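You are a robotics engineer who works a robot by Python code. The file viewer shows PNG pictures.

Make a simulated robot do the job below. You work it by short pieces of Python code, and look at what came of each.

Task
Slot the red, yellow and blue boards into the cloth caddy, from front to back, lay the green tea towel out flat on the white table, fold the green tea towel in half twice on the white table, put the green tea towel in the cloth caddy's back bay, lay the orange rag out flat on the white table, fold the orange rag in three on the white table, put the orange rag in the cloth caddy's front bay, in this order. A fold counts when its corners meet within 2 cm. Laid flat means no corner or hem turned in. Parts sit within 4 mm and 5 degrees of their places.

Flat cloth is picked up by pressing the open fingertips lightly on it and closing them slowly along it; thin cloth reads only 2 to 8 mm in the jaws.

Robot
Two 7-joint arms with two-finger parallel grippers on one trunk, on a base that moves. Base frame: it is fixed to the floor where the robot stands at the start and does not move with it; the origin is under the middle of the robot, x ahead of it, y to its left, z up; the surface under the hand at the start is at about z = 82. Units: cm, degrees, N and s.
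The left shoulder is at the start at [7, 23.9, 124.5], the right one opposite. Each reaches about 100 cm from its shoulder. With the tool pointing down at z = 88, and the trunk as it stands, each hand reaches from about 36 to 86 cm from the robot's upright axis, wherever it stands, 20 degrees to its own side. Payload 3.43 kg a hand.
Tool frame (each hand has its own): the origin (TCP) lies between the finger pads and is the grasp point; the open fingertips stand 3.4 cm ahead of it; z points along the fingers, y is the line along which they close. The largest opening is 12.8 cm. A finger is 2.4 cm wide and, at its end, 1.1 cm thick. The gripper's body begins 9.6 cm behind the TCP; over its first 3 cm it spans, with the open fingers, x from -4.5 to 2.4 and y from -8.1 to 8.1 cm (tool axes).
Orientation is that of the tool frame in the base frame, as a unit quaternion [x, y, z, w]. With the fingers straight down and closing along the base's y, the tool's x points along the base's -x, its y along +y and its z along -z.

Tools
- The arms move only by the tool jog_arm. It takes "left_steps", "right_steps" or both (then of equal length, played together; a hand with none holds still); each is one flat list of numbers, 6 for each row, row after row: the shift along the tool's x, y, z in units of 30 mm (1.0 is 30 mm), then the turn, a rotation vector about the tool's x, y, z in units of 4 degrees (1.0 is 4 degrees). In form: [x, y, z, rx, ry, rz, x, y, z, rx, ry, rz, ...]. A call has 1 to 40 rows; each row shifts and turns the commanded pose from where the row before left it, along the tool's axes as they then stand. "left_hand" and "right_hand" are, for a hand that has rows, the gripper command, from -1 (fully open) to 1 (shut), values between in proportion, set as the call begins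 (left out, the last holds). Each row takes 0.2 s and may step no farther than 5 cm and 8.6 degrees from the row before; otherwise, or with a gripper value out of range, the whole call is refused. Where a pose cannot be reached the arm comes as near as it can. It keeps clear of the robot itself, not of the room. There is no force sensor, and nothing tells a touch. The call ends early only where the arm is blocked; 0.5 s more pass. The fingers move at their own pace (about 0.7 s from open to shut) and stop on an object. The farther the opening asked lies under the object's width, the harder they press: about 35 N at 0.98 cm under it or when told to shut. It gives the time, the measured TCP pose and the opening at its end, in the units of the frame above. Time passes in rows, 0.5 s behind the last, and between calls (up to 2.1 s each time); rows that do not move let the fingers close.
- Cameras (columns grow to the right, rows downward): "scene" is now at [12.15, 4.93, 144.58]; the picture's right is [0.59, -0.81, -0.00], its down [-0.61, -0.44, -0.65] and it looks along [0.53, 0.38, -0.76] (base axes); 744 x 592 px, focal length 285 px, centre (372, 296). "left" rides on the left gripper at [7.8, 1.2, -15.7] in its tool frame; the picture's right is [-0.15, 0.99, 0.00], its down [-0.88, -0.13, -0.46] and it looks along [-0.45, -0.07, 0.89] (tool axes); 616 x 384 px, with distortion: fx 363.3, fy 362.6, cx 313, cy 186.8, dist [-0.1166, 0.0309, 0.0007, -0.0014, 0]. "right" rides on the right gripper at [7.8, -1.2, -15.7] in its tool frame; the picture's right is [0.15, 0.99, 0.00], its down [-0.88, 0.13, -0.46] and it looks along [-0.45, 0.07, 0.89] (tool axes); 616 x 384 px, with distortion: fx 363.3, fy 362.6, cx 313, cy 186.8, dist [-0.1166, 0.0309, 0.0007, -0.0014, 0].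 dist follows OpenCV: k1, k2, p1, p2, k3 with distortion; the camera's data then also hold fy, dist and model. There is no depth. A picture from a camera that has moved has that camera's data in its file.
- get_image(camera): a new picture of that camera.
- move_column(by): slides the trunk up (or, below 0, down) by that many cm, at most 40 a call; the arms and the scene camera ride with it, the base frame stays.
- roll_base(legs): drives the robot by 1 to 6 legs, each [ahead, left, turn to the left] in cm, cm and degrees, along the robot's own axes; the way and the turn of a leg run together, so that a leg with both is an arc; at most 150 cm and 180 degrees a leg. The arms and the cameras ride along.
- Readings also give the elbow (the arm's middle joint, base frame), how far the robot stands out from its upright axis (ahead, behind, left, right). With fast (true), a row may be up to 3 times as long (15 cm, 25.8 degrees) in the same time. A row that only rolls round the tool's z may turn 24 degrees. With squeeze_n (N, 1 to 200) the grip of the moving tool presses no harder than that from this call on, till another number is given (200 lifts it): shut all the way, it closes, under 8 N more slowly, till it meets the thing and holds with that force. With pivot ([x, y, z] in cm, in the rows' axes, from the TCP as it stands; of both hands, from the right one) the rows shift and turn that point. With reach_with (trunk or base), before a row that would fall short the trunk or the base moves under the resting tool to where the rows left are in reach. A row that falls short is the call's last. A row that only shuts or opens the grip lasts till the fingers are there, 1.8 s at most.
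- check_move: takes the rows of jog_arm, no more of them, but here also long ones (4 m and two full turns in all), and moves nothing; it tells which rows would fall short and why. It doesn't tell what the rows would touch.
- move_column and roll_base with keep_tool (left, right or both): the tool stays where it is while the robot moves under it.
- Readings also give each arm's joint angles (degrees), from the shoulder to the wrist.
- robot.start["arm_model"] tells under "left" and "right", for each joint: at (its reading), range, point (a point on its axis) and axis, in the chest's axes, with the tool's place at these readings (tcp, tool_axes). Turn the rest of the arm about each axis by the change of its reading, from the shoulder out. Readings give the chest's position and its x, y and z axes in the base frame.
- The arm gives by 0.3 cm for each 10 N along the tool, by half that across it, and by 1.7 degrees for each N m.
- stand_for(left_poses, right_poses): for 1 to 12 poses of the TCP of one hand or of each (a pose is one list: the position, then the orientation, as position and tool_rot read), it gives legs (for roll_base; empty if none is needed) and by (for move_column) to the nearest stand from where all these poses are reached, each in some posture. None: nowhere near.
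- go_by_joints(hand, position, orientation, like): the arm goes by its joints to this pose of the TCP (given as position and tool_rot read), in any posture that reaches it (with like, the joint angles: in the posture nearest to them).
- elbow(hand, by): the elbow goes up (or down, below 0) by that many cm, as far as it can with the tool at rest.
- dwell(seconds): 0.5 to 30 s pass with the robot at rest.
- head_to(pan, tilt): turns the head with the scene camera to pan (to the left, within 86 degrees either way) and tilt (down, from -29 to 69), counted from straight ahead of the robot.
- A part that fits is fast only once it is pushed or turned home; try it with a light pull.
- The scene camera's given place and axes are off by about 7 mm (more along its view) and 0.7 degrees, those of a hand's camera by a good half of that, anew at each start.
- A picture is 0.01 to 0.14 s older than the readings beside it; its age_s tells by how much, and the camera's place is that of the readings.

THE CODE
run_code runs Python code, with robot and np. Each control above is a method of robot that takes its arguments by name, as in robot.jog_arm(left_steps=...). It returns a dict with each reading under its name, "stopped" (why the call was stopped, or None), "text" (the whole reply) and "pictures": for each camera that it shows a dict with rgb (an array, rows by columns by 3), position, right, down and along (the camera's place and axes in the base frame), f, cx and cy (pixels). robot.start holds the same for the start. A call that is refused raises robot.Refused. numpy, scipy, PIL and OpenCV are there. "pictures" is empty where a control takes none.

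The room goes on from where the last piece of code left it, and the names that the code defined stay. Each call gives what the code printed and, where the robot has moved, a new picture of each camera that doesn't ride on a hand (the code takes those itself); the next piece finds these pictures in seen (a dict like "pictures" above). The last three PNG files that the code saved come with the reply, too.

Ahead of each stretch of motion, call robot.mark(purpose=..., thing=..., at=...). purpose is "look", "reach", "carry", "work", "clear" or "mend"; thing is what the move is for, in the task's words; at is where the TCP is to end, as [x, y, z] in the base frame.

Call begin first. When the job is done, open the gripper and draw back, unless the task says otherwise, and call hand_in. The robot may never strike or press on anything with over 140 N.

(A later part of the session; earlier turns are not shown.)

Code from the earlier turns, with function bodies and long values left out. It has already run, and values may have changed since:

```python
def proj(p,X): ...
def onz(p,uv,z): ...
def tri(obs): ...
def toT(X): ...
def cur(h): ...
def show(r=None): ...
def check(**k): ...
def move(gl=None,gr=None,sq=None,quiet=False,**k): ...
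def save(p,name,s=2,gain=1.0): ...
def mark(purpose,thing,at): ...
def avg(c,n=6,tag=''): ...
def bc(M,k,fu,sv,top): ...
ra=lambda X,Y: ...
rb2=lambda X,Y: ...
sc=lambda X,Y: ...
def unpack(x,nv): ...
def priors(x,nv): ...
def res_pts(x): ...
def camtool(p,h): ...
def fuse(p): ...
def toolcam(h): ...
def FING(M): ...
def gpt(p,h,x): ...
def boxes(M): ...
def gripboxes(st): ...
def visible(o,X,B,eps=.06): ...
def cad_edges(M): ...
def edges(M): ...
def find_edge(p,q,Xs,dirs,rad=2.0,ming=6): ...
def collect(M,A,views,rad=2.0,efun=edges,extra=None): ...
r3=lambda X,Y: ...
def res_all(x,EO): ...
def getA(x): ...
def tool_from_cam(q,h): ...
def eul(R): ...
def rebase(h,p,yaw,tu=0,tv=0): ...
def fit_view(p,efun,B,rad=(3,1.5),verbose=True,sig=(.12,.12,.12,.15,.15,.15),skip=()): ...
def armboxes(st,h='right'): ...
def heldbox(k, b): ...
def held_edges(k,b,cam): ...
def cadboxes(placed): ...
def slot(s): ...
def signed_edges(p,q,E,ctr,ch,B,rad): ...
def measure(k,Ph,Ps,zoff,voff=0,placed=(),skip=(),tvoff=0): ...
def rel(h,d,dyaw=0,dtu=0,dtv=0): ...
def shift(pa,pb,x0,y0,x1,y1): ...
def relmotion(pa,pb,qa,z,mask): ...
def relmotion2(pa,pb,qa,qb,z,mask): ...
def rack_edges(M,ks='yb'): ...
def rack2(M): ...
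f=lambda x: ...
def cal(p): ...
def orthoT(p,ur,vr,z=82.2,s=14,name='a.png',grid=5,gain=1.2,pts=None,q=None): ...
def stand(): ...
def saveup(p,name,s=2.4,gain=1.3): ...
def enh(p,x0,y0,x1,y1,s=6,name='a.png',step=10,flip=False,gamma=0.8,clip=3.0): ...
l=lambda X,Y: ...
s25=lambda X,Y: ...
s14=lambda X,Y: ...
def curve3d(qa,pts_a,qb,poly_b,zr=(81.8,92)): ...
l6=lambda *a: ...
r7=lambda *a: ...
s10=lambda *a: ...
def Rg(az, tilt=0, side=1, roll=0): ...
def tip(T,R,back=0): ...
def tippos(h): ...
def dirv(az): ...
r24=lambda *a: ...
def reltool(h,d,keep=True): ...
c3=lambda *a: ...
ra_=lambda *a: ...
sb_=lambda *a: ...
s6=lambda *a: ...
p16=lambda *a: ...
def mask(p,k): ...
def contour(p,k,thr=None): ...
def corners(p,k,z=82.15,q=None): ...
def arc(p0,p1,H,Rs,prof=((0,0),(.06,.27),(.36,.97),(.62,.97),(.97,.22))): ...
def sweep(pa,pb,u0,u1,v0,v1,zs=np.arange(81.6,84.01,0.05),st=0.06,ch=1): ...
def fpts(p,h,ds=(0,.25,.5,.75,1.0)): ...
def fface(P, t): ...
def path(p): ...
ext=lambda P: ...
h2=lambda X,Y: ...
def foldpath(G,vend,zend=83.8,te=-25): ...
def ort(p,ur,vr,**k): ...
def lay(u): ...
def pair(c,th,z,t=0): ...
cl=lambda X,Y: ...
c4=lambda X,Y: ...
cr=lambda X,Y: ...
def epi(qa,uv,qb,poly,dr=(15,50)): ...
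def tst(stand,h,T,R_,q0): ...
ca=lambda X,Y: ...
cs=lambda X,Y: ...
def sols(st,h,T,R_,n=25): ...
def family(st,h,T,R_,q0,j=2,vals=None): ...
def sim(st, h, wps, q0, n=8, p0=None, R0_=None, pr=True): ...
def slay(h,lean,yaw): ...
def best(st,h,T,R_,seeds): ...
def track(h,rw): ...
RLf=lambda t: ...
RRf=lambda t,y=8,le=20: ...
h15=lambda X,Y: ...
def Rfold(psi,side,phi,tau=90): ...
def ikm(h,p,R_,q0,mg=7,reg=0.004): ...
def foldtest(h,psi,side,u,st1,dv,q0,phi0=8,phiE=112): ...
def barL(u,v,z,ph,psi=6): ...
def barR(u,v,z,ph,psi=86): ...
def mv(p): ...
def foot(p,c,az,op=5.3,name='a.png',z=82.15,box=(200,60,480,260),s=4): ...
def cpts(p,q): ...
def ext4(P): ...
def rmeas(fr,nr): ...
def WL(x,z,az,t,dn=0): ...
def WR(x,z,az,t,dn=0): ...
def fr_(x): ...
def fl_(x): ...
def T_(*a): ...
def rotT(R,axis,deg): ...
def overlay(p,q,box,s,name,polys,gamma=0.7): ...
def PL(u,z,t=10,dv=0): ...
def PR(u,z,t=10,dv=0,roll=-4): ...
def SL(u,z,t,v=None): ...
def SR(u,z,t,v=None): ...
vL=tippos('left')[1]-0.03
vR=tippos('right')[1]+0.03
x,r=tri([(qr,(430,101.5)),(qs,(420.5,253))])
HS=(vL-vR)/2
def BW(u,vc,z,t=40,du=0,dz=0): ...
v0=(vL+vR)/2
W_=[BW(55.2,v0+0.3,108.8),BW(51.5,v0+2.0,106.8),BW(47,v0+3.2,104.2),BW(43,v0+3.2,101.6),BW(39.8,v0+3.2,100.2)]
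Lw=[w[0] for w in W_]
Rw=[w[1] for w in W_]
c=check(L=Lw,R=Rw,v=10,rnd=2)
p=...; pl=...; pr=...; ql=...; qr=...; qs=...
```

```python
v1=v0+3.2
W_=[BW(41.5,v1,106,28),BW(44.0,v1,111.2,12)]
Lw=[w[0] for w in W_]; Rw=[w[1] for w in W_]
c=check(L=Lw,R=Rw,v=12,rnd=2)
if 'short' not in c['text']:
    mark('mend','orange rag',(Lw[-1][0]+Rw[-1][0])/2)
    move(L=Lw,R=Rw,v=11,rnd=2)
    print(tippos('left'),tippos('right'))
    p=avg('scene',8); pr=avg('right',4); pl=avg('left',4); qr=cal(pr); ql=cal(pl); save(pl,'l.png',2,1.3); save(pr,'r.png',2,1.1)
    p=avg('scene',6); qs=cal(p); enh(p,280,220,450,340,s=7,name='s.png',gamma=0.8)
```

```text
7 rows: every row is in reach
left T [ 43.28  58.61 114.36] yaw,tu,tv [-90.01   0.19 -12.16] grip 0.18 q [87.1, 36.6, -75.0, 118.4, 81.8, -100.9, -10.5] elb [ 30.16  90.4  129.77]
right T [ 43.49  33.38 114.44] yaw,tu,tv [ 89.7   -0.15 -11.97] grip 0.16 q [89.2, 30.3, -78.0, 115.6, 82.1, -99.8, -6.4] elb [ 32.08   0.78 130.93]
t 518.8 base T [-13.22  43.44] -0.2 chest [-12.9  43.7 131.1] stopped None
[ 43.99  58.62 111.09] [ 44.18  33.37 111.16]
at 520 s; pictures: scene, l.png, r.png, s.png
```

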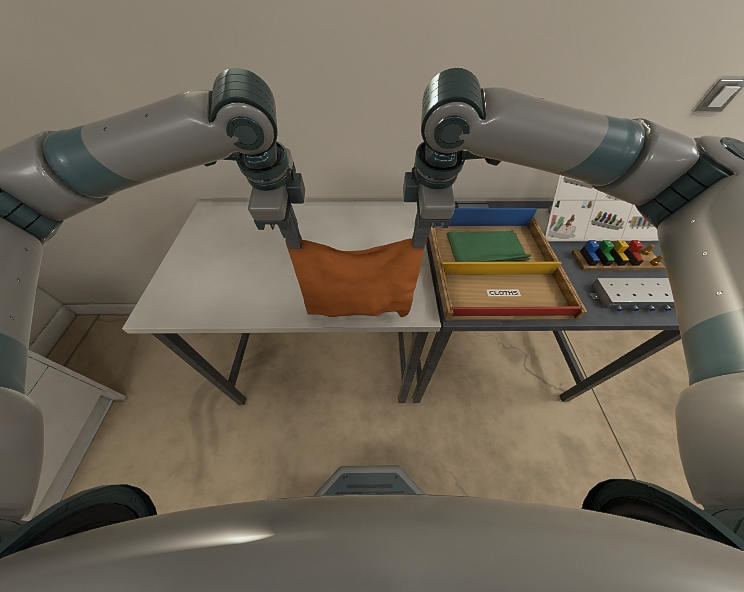

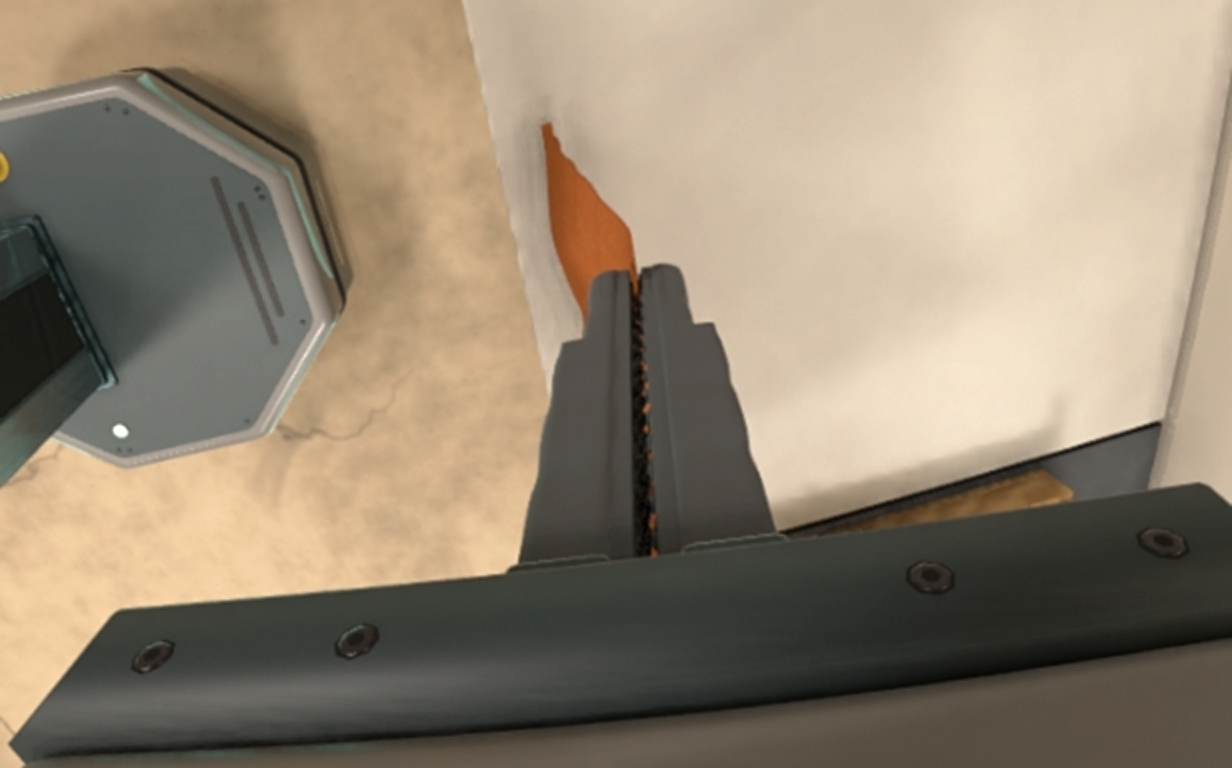

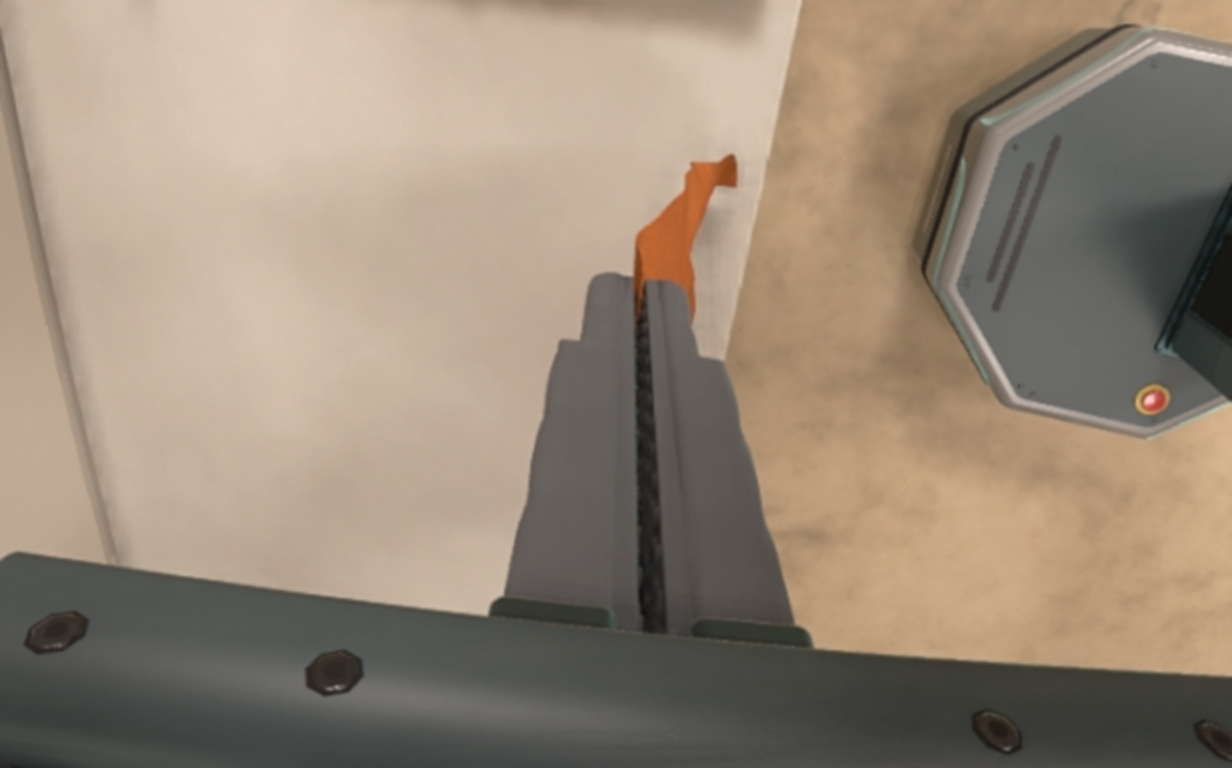

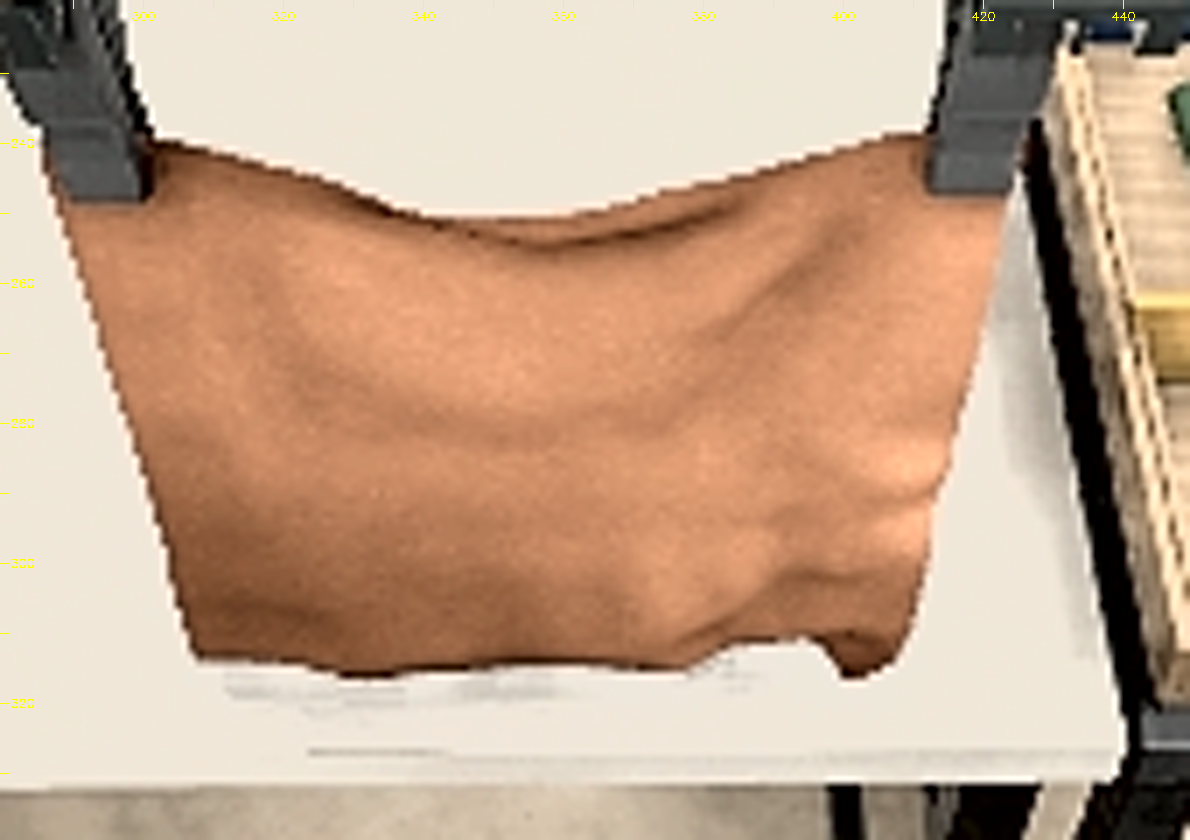

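```python
HS=12.83
W_=[BW(45.8,v1,108.9,10),BW(50.5,v1,105.3,6),BW(55.5,v1,101.8,2),BW(59.0,v1,100.0,0)]
Lw=[w[0] for w in W_]; Rw=[w[1] for w in W_]
c=check(L=Lw,R=Rw,v=10,rnd=2)
if 'short' not in c['text']:
    mark('work','orange rag',(Lw[-1][0]+Rw[-1][0])/2)
    move(L=Lw,R=Rw,v=9,rnd=2)
    print(tippos('left'),tippos('right'))
    p=avg('scene',4); pr=avg('right',4); pl=avg('left',4); qr=cal(pr); ql=cal(pl); save(pl,'l.png',2,1.3); save(pr,'r.png',2,1.1)
    p=avg('scene',6); qs=cal(p); enh(p,280,220,450,340,s=7,name='s.png',gamma=0.8)
```

```text
11 rows: every row is in reach
left T [ 58.89  59.23 103.36] yaw,tu,tv [-90.21  -0.5   -0.12] grip 0.18 q [80.6, 24.6, -79.2, 74.2, 79.8, -93.6, -41.6] elb [ 33.48  82.66 125.24]
right T [ 58.77  33.33 103.25] yaw,tu,tv [90.28  0.    0.  ] grip 0.16 q [81.7, 18.9, -81.3, 71.4, 80.4, -92.8, -38.6] elb [ 34.66   8.57 126.09]
t 523.1 base T [-13.21  43.44] -0.2 chest [-12.87  43.7  131.41] stopped None
[ 58.9   59.2  100.01] [58.77 33.33 99.9 ]
at 524 s; pictures: scene, l.png, r.png, s.png
```

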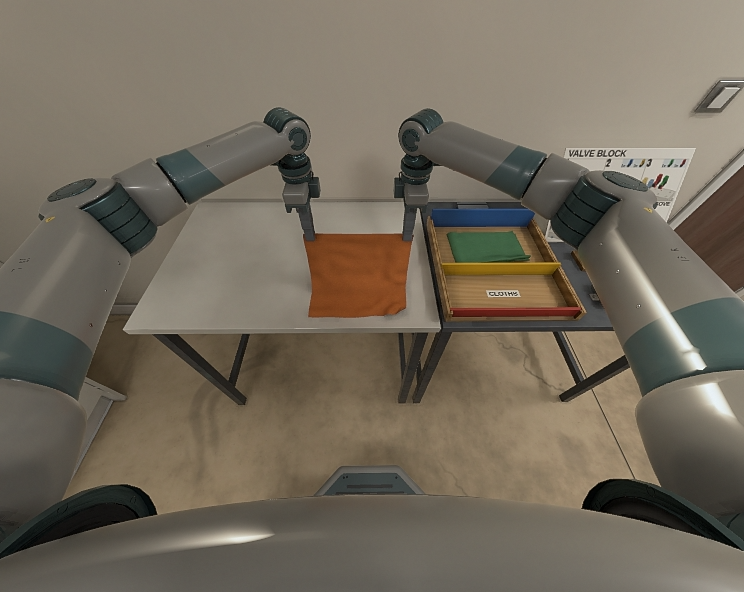

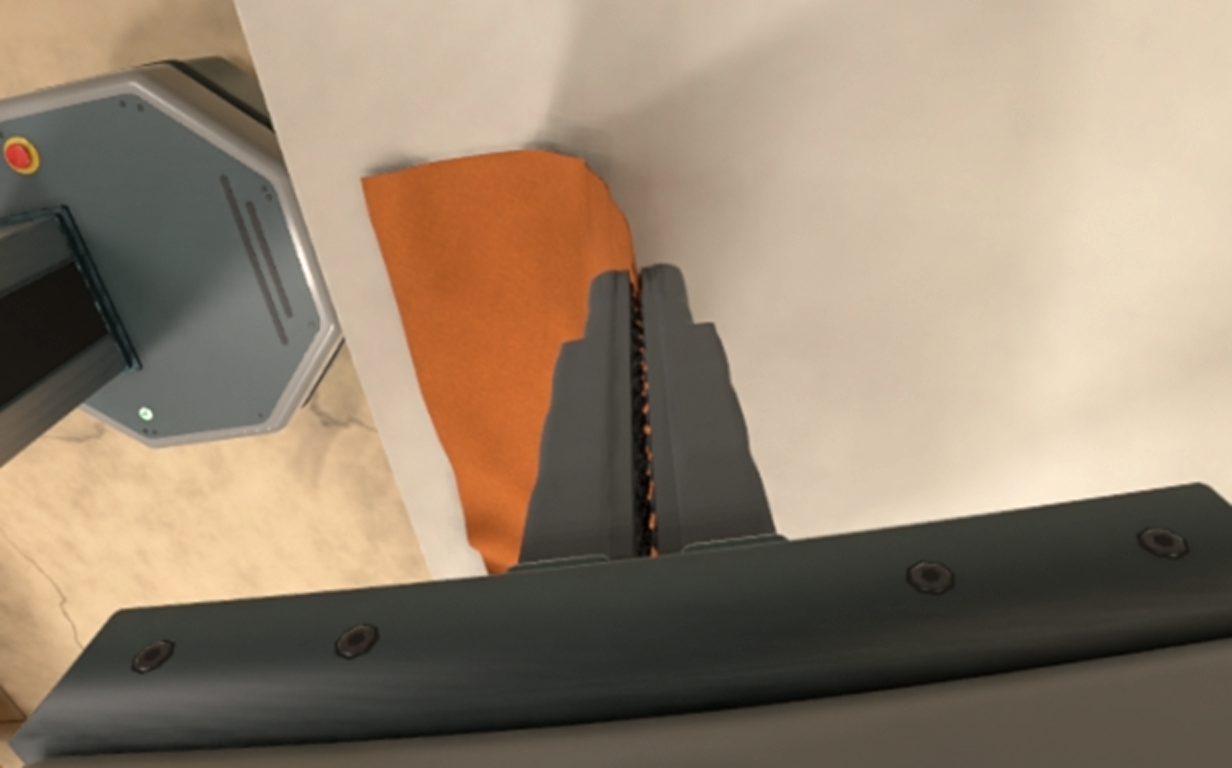

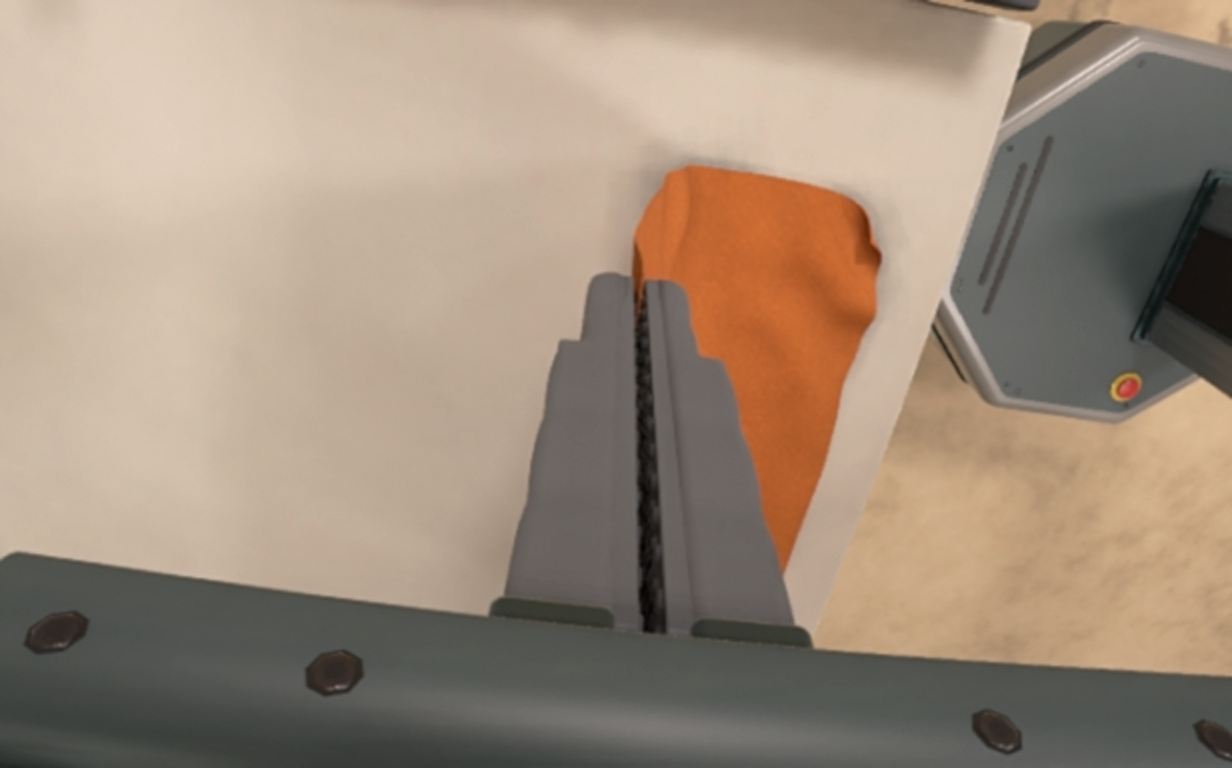

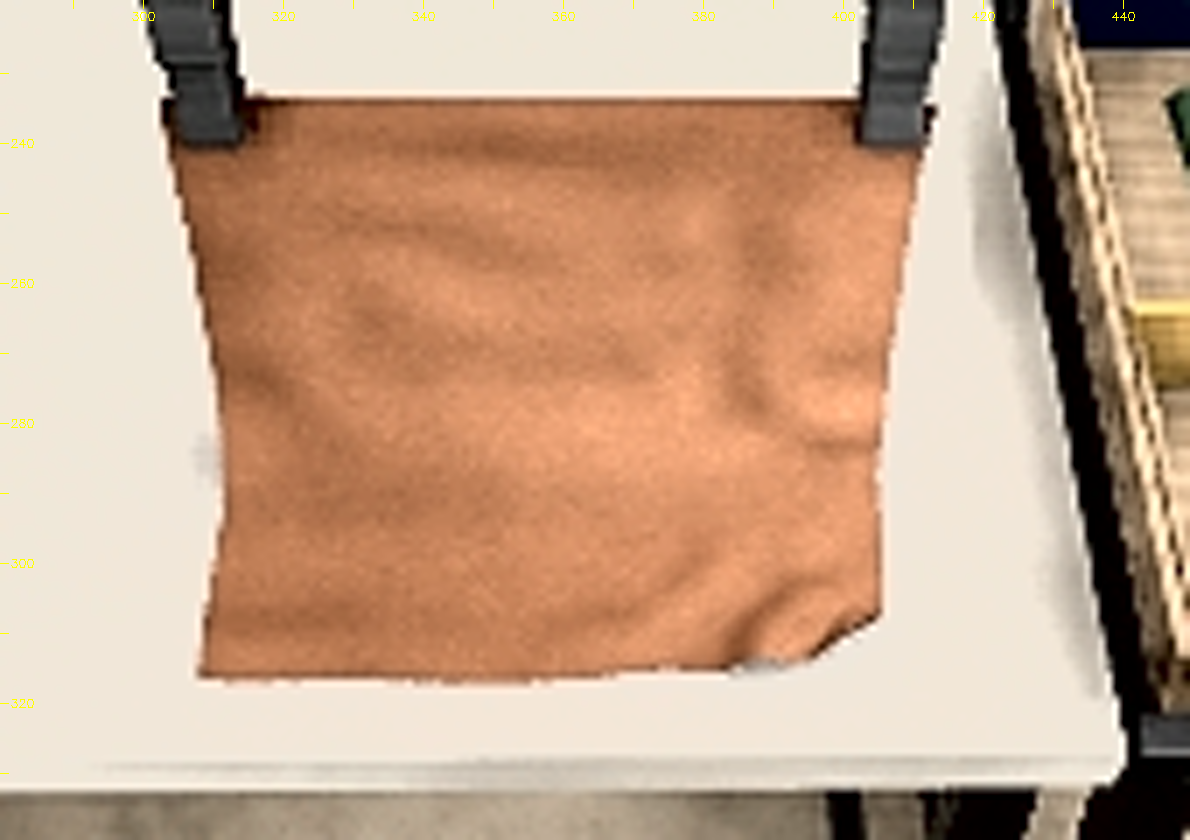

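```python
pr=avg('right',12); qr=cal(pr); p=avg('scene',16); qs=cal(p); pl=avg('left',6); ql=cal(pl)
enh(pr,385,80,460,185,s=11,name='r.png',gamma=0.8); enh(p,372,290,415,325,s=24,name='s.png',gamma=0.9)
print('NL',toT(onz(ql,[h2(361,179)],82.2)[0]).round(2),toT(onz(qs,[(307.8,316)],82.2)[0]).round(2))
for uv in ((360,316.5),(380,315),(395,313.5),(405,307)): print(toT(onz(qs,[uv],82.2)[0]).round(2))
for uv in ((690,166),(850,195),(870,215),(880,260),(872,322),(820,478)): print(toT(onz(qr,[h2(*uv)],82.2)[0]).round(2))
```

```text
NL [45.36 61.15 82.2 ] [45.34 61.12 82.2 ]
[45.04 45.97 82.2 ]
[45.51 40.15 82.2 ]
[46.   35.74 82.2 ]
[48.3  32.61 82.2 ]
[56.1  32.37 82.2 ]
[48.  32.5 82.2]
[46.71 33.31 82.2 ]
[45.51 35.52 82.2 ]
[44.9  38.97 82.2 ]
[44.94 49.3  82.2 ]
at 524 s; pictures: r.png, s.png
```

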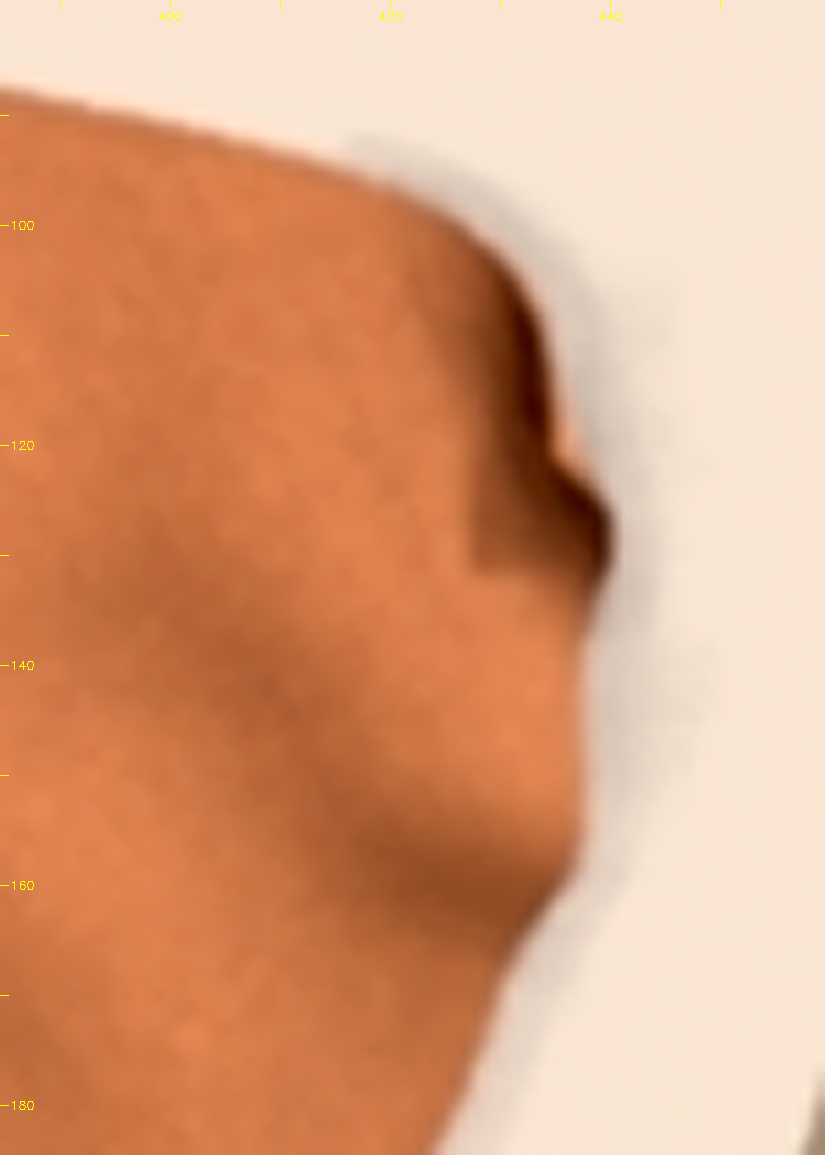

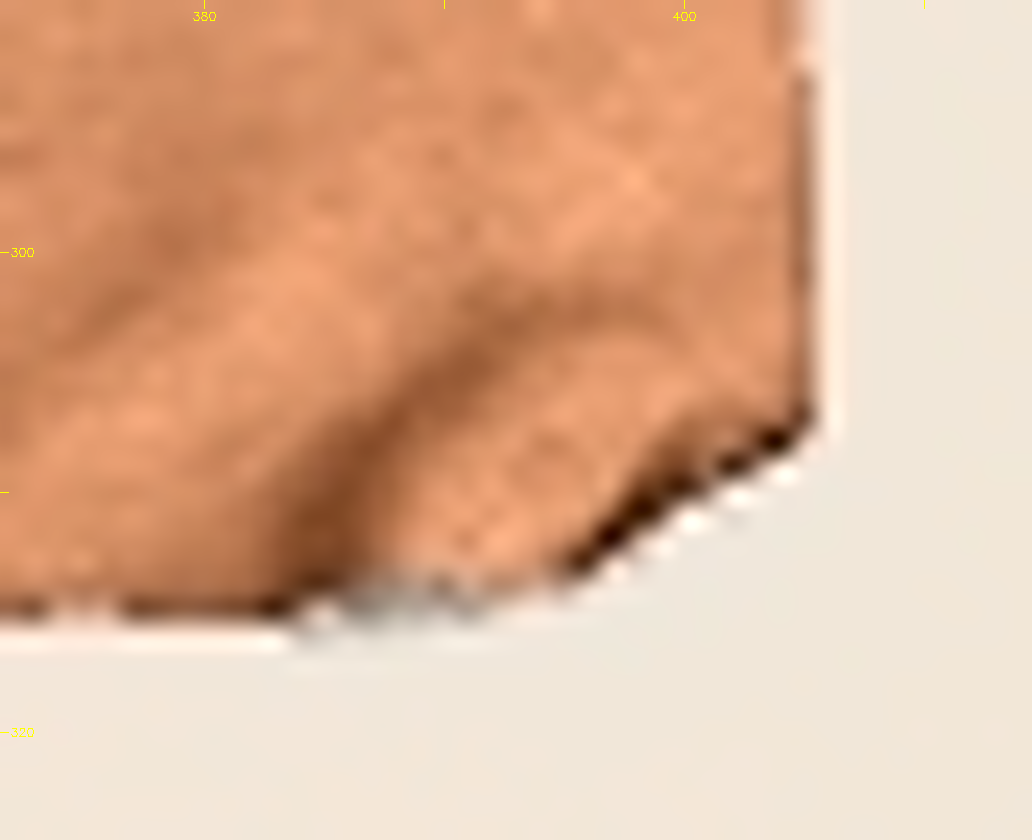

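```python
for uv in ((440.5,128),(435,120),(428,131.5),(431,103)):
    print(uv)
    for z in (82.2,83,84,85):
        X=onz(qr,[uv],z)[0]; print('  ',toT(X).round(2),proj(qs,np.array([X])).round(1),proj(ql,np.array([X])).round(1))
enh(pl,215,240,275,295,s=16,name='l.png',gamma=0.7)
```

```text
(440.5, 128)
   [45.48 35.33 82.2 ] [[396.5 315. ]] [[241.7 281.3]]
   [45.81 35.11 83.  ] [[397.4 312.5]] [[243.5 286.4]]
   [46.22 34.84 84.  ] [[398.5 309.4]] [[245.9 293. ]]
   [46.63 34.57 85.  ] [[399.6 306.2]] [[248.4 299.7]]
(435, 120)
   [46.3 34.6 82.2] [[398.8 312.6]] [[249.  284.7]]
   [46.61 34.4  83.  ] [[399.7 310.2]] [[250.7 289.7]]
   [47.   34.15 84.  ] [[400.7 307.2]] [[253.  296.2]]
   [47.38 33.9  85.  ] [[401.8 304.1]] [[255.3 302.9]]
(428, 131.5)
   [46.68 35.91 82.2 ] [[394.3 311.6]] [[249.3 277.1]]
   [46.98 35.68 83.  ] [[395.2 309.2]] [[251.1 282.3]]
   [47.35 35.39 84.  ] [[396.3 306.2]] [[253.4 288.9]]
   [47.73 35.11 85.  ] [[397.5 303.1]] [[255.8 295.8]]
(431, 103)
   [47.21 32.96 82.2 ] [[404.1 310. ]] [[258.3 292.9]]
   [47.5  32.79 83.  ] [[404.9 307.7]] [[259.9 297.8]]
   [47.86 32.59 84.  ] [[405.8 304.7]] [[262. 304.]]
   [48.22 32.39 85.  ] [[406.8 301.7]] [[264.2 310.4]]
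at 524 s; pictures: l.png
```

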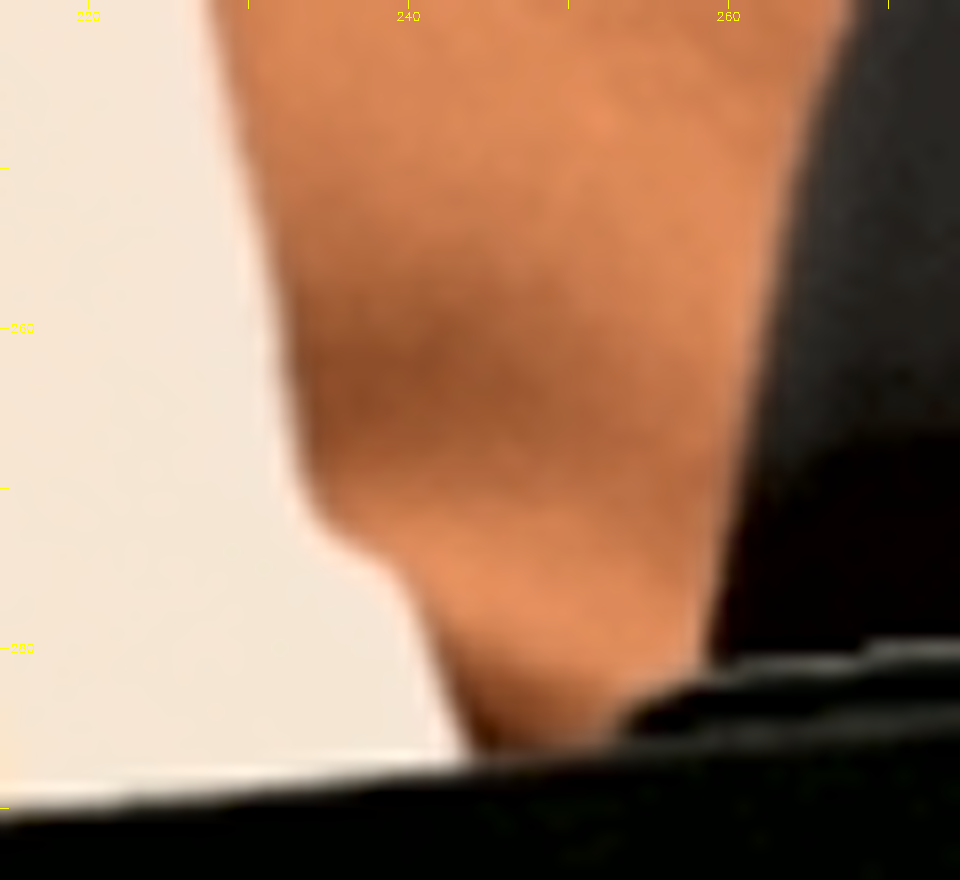

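```python
U0=45.2; v1=46.6; HS=12.85
W_=[BW(U0+9.0,v1,99.6,3),BW(U0+4.5,v1,98.0,6),BW(U0+1.5,v1,96.0,8)]
Lw=[w[0] for w in W_]; Rw=[w[1] for w in W_]
c=check(L=Lw,R=Rw,v=10,rnd=2)
if 'short' not in c['text']:
    mark('work','orange rag',(Lw[-1][0]+Rw[-1][0])/2)
    move(L=Lw,R=Rw,v=8,rnd=2)
    print(tippos('left'),tippos('right'))
    p=avg('scene',4); pr=avg('right',4); pl=avg('left',4); qr=cal(pr); ql=cal(pl); enh(pl,220,50,420,250,s=5,name='l.png',gamma=0.7); enh(pr,220,50,420,250,s=5,name='r.png',gamma=0.7)
    p=avg('scene',6); qs=cal(p); enh(p,280,230,450,340,s=7,name='s.png',gamma=0.8)
```

```text
9 rows: every row is in reach
left T [46.27 59.3  99.19] yaw,tu,tv [-89.63   0.1   -7.73] grip 0.18 q [74.0, 36.1, -81.7, 108.9, 69.7, -90.7, -18.2] elb [ 29.04  90.08 121.86]
right T [46.45 33.64 99.3 ] yaw,tu,tv [89.57  0.03 -7.9 ] grip 0.16 q [76.1, 29.1, -84.7, 106.3, 69.9, -89.7, -13.5] elb [ 31.35   1.63 122.59]
t 527.0 base T [-13.21  43.44] -0.2 chest [-12.76  43.77 131.47] stopped None
[46.72 59.31 95.87] [46.91 33.65 95.98]
at 527 s; pictures: scene, l.png, r.png, s.png
```

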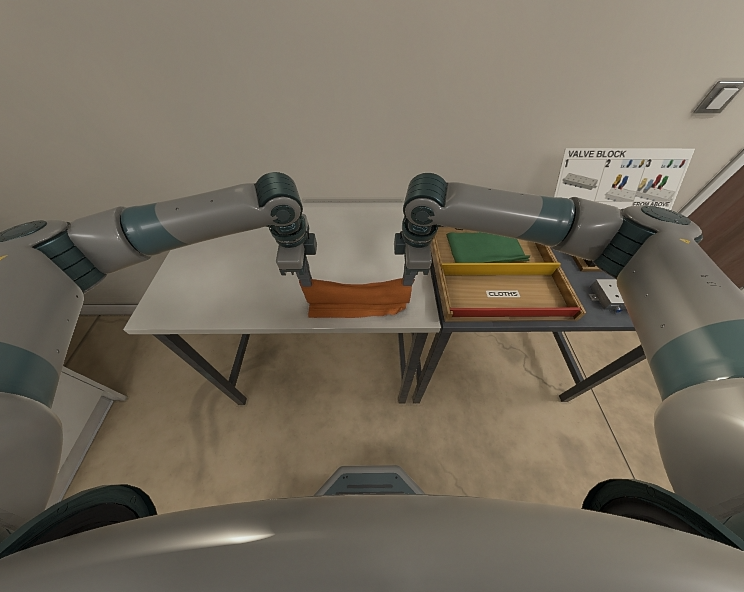

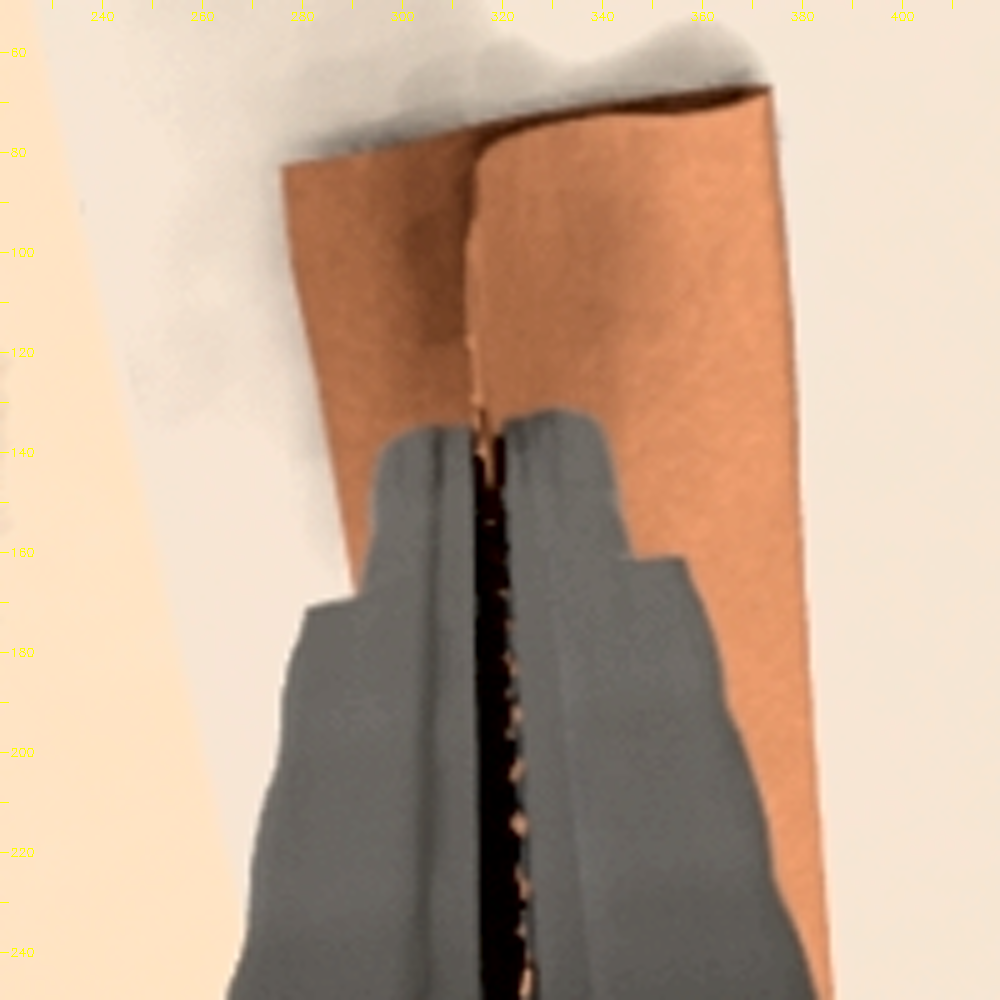

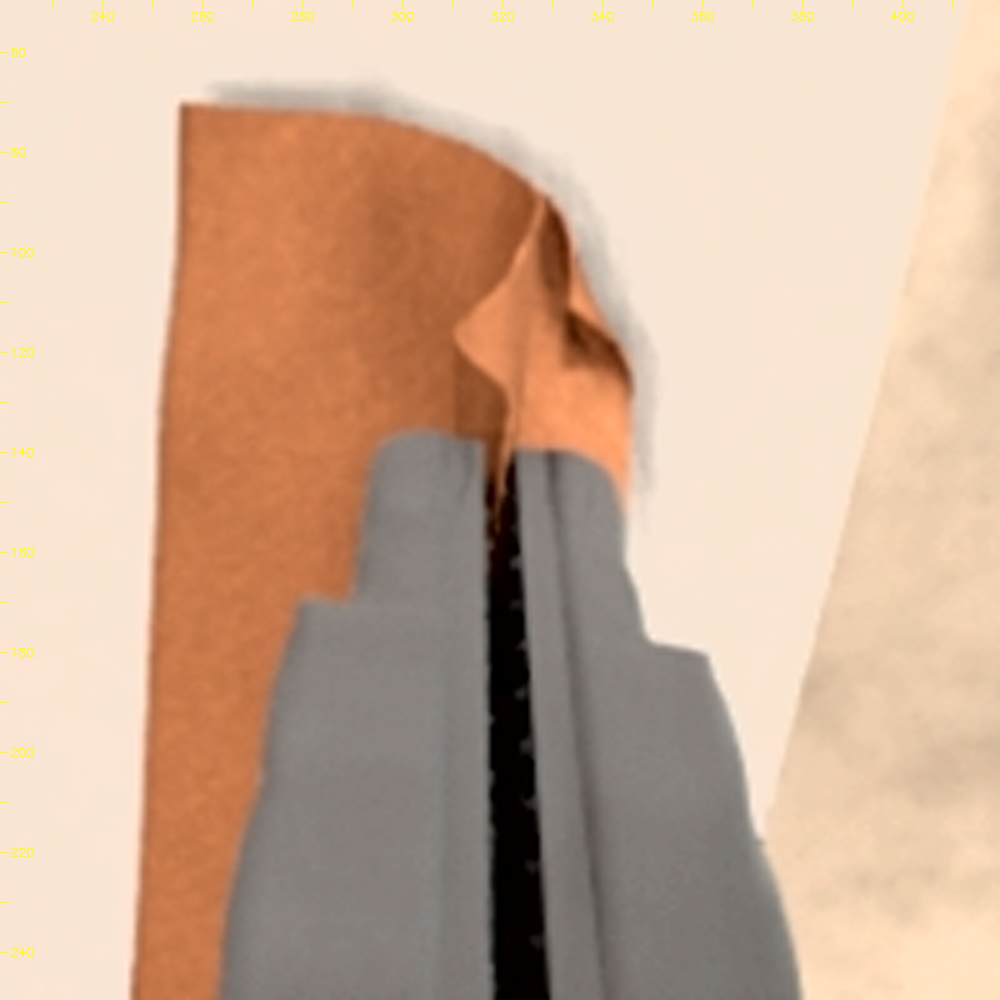

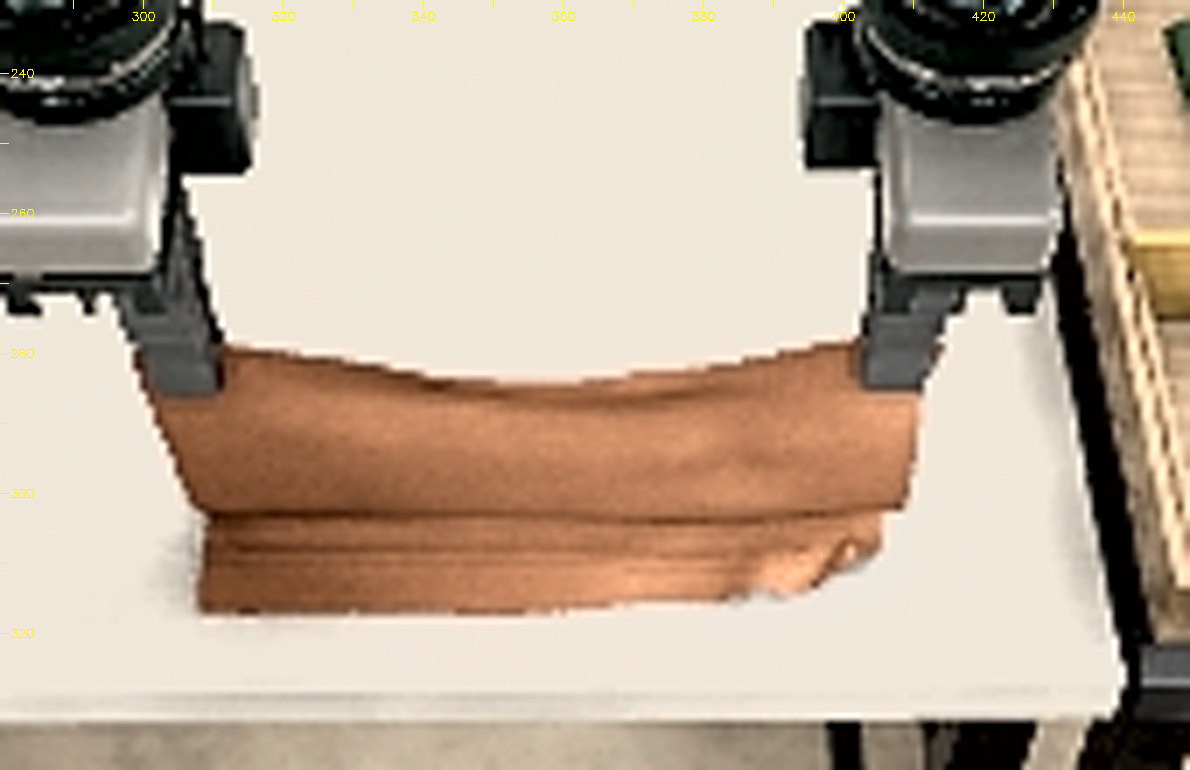

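```python
def G(q,uv,z): return toT(onz(q,[uv],z)[0]).round(2)
print('NL',G(ql,(276,82.5),82.2),'crease L',G(ql,(374,67),82.6),G(ql,(380,150),82.6),G(ql,(386,248),82.6))
print('crease R',G(qr,(255.5,70),82.6),G(qr,(251,150),82.6),G(qr,(246,248),82.6),'hem',G(qr,(346,126),82.3),G(qr,(345,150),82.8))
x,r=tri([(qr,(333,110)),(qs,(400.7,307))]); print('ear',toT(x).round(2),r)
for uv in ((308,317),(340,317),(360,316.5),(380,315.3),(395,313.7)): print(G(qs,uv,82.2))
```

```text
NL [45.24 61.25 82.2 ] crease L [54.06 61.27 82.6 ] [54.06 53.24 82.6 ] [54.08 41.26 82.6 ]
crease R [54.21 32.18 82.6 ] [54.11 39.69 82.6 ] [53.99 51.33 82.6 ] hem [45.68 35.84 82.3 ] [45.38 37.92 82.8 ]
ear [46.98 34.13 84.16] [0.02, 0.02]
[45.03 61.06 82.2 ]
[44.96 51.79 82.2 ]
[45.08 45.98 82.2 ]
[45.45 40.14 82.2 ]
[45.98 35.72 82.2 ]
at 527 s; pictures: none, as the robot has not moved
```

```python
U0=45.1
W_=[BW(U0+1.0,v1,92.7,5),BW(U0-2.0,v1-0.2,89.4,0)]
Lw=[w[0] for w in W_]; Rw=[w[1] for w in W_]
W2=[BW(U0+2.5,v1,89.0,-12),BW(U0+6.0,v1,86.5,-26),BW(U0+7.65,v1,84.0,-35),BW(U0+11,v1,89.0,-35)]
c=check(L=Lw+[w[0] for w in W2],R=Rw+[w[1] for w in W2],v=10,rnd=2)
if 'short' not in c['text']:
    mark('work','orange rag',(Lw[-1][0]+Rw[-1][0])/2)
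    move(L=Lw,R=Rw,v=7,rnd=1.5)
    print(tippos('left'),tippos('right'))
    p=avg('scene',4); pr=avg('right',6); pl=avg('left',4); qr=cal(pr); ql=cal(pl); enh(pl,240,50,480,250,s=5,name='l.png',gamma=0.7); enh(pr,160,50,400,250,s=5,name='r.png',gamma=0.7)
    p=avg('scene',8); qs=cal(p); enh(p,280,260,450,345,s=7,name='s.png',gamma=0.8)
```

```text
14 rows: left hand would fall short: row 11, 12, 13 (row 11: the arm is stretched; short by 1.4 cm and 3.0 degrees; no clear posture reaches the last pose from here; it does with the base 10.0 cm ahead and 0.0 to the left; it does with the tool turned by [5.0, -30.0, 0.0] degrees about the base axes; with reach_with the robot looks for a place from which the rows are in reach)
right hand would fall short: row 11, 12, 13 (row 11: the arm is stretched; short by 1.8 cm and 4.0 degrees; no clear posture reaches the last pose from here; it does with the base 10.0 cm ahead and 0.0 to the left and the trunk moved by -15.0; it does with the tool turned by [5.0, -30.0, 0.0] degrees about the base axes; with reach_with the robot looks for a place from which the rows are in reach)
at 527 s; pictures: scene
```

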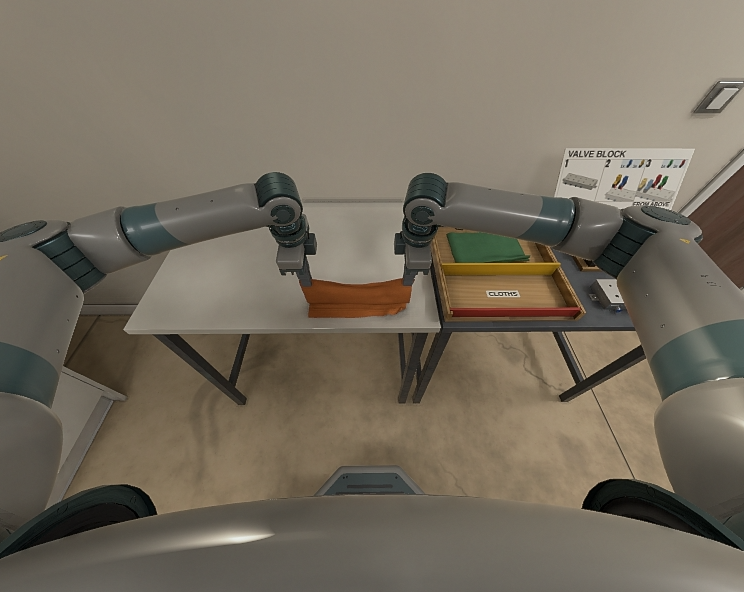

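```python
W2=[BW(U0+2.5,v1,89.0,-8),BW(U0+6.0,v1,86.5,-17),BW(U0+7.65,v1,84.0,-22),BW(U0+9,v1,88.0,-15)]
c=check(L=Lw+[w[0] for w in W2],R=Rw+[w[1] for w in W2],v=10,rnd=2)
if 'short' not in c['text']:
    mark('work','orange rag',(Lw[-1][0]+Rw[-1][0])/2)
    move(L=Lw,R=Rw,v=7,rnd=1.5)
    print(tippos('left'),tippos('right'))
    p=avg('scene',4); pr=avg('right',6); pl=avg('left',4); qr=cal(pr); ql=cal(pl); enh(pl,240,50,480,250,s=5,name='l.png',gamma=0.7); enh(pr,160,50,400,250,s=5,name='r.png',gamma=0.7)
    p=avg('scene',8); qs=cal(p); enh(p,280,260,450,345,s=7,name='s.png',gamma=0.8)
```

```text
13 rows: every row is in reach
left T [43.36 59.13 92.99] yaw,tu,tv [-90.21   0.22  -0.26] grip 0.18 q [69.6, 35.4, -84.6, 106.1, 71.7, -88.4, -19.8] elb [ 28.13  89.41 118.8 ]
right T [42.95 33.59 92.84] yaw,tu,tv [90.12 -0.1  -0.24] grip 0.16 q [70.7, 28.5, -86.5, 103.7, 71.7, -88.5, -15.4] elb [ 30.52   2.03 118.62]
t 528.8 base T [-13.21  43.44] -0.2 chest [-12.72  43.72 131.19] stopped None
[43.38 59.14 89.64] [42.97 33.59 89.49]
at 529 s; pictures: scene, l.png, r.png, s.png
```

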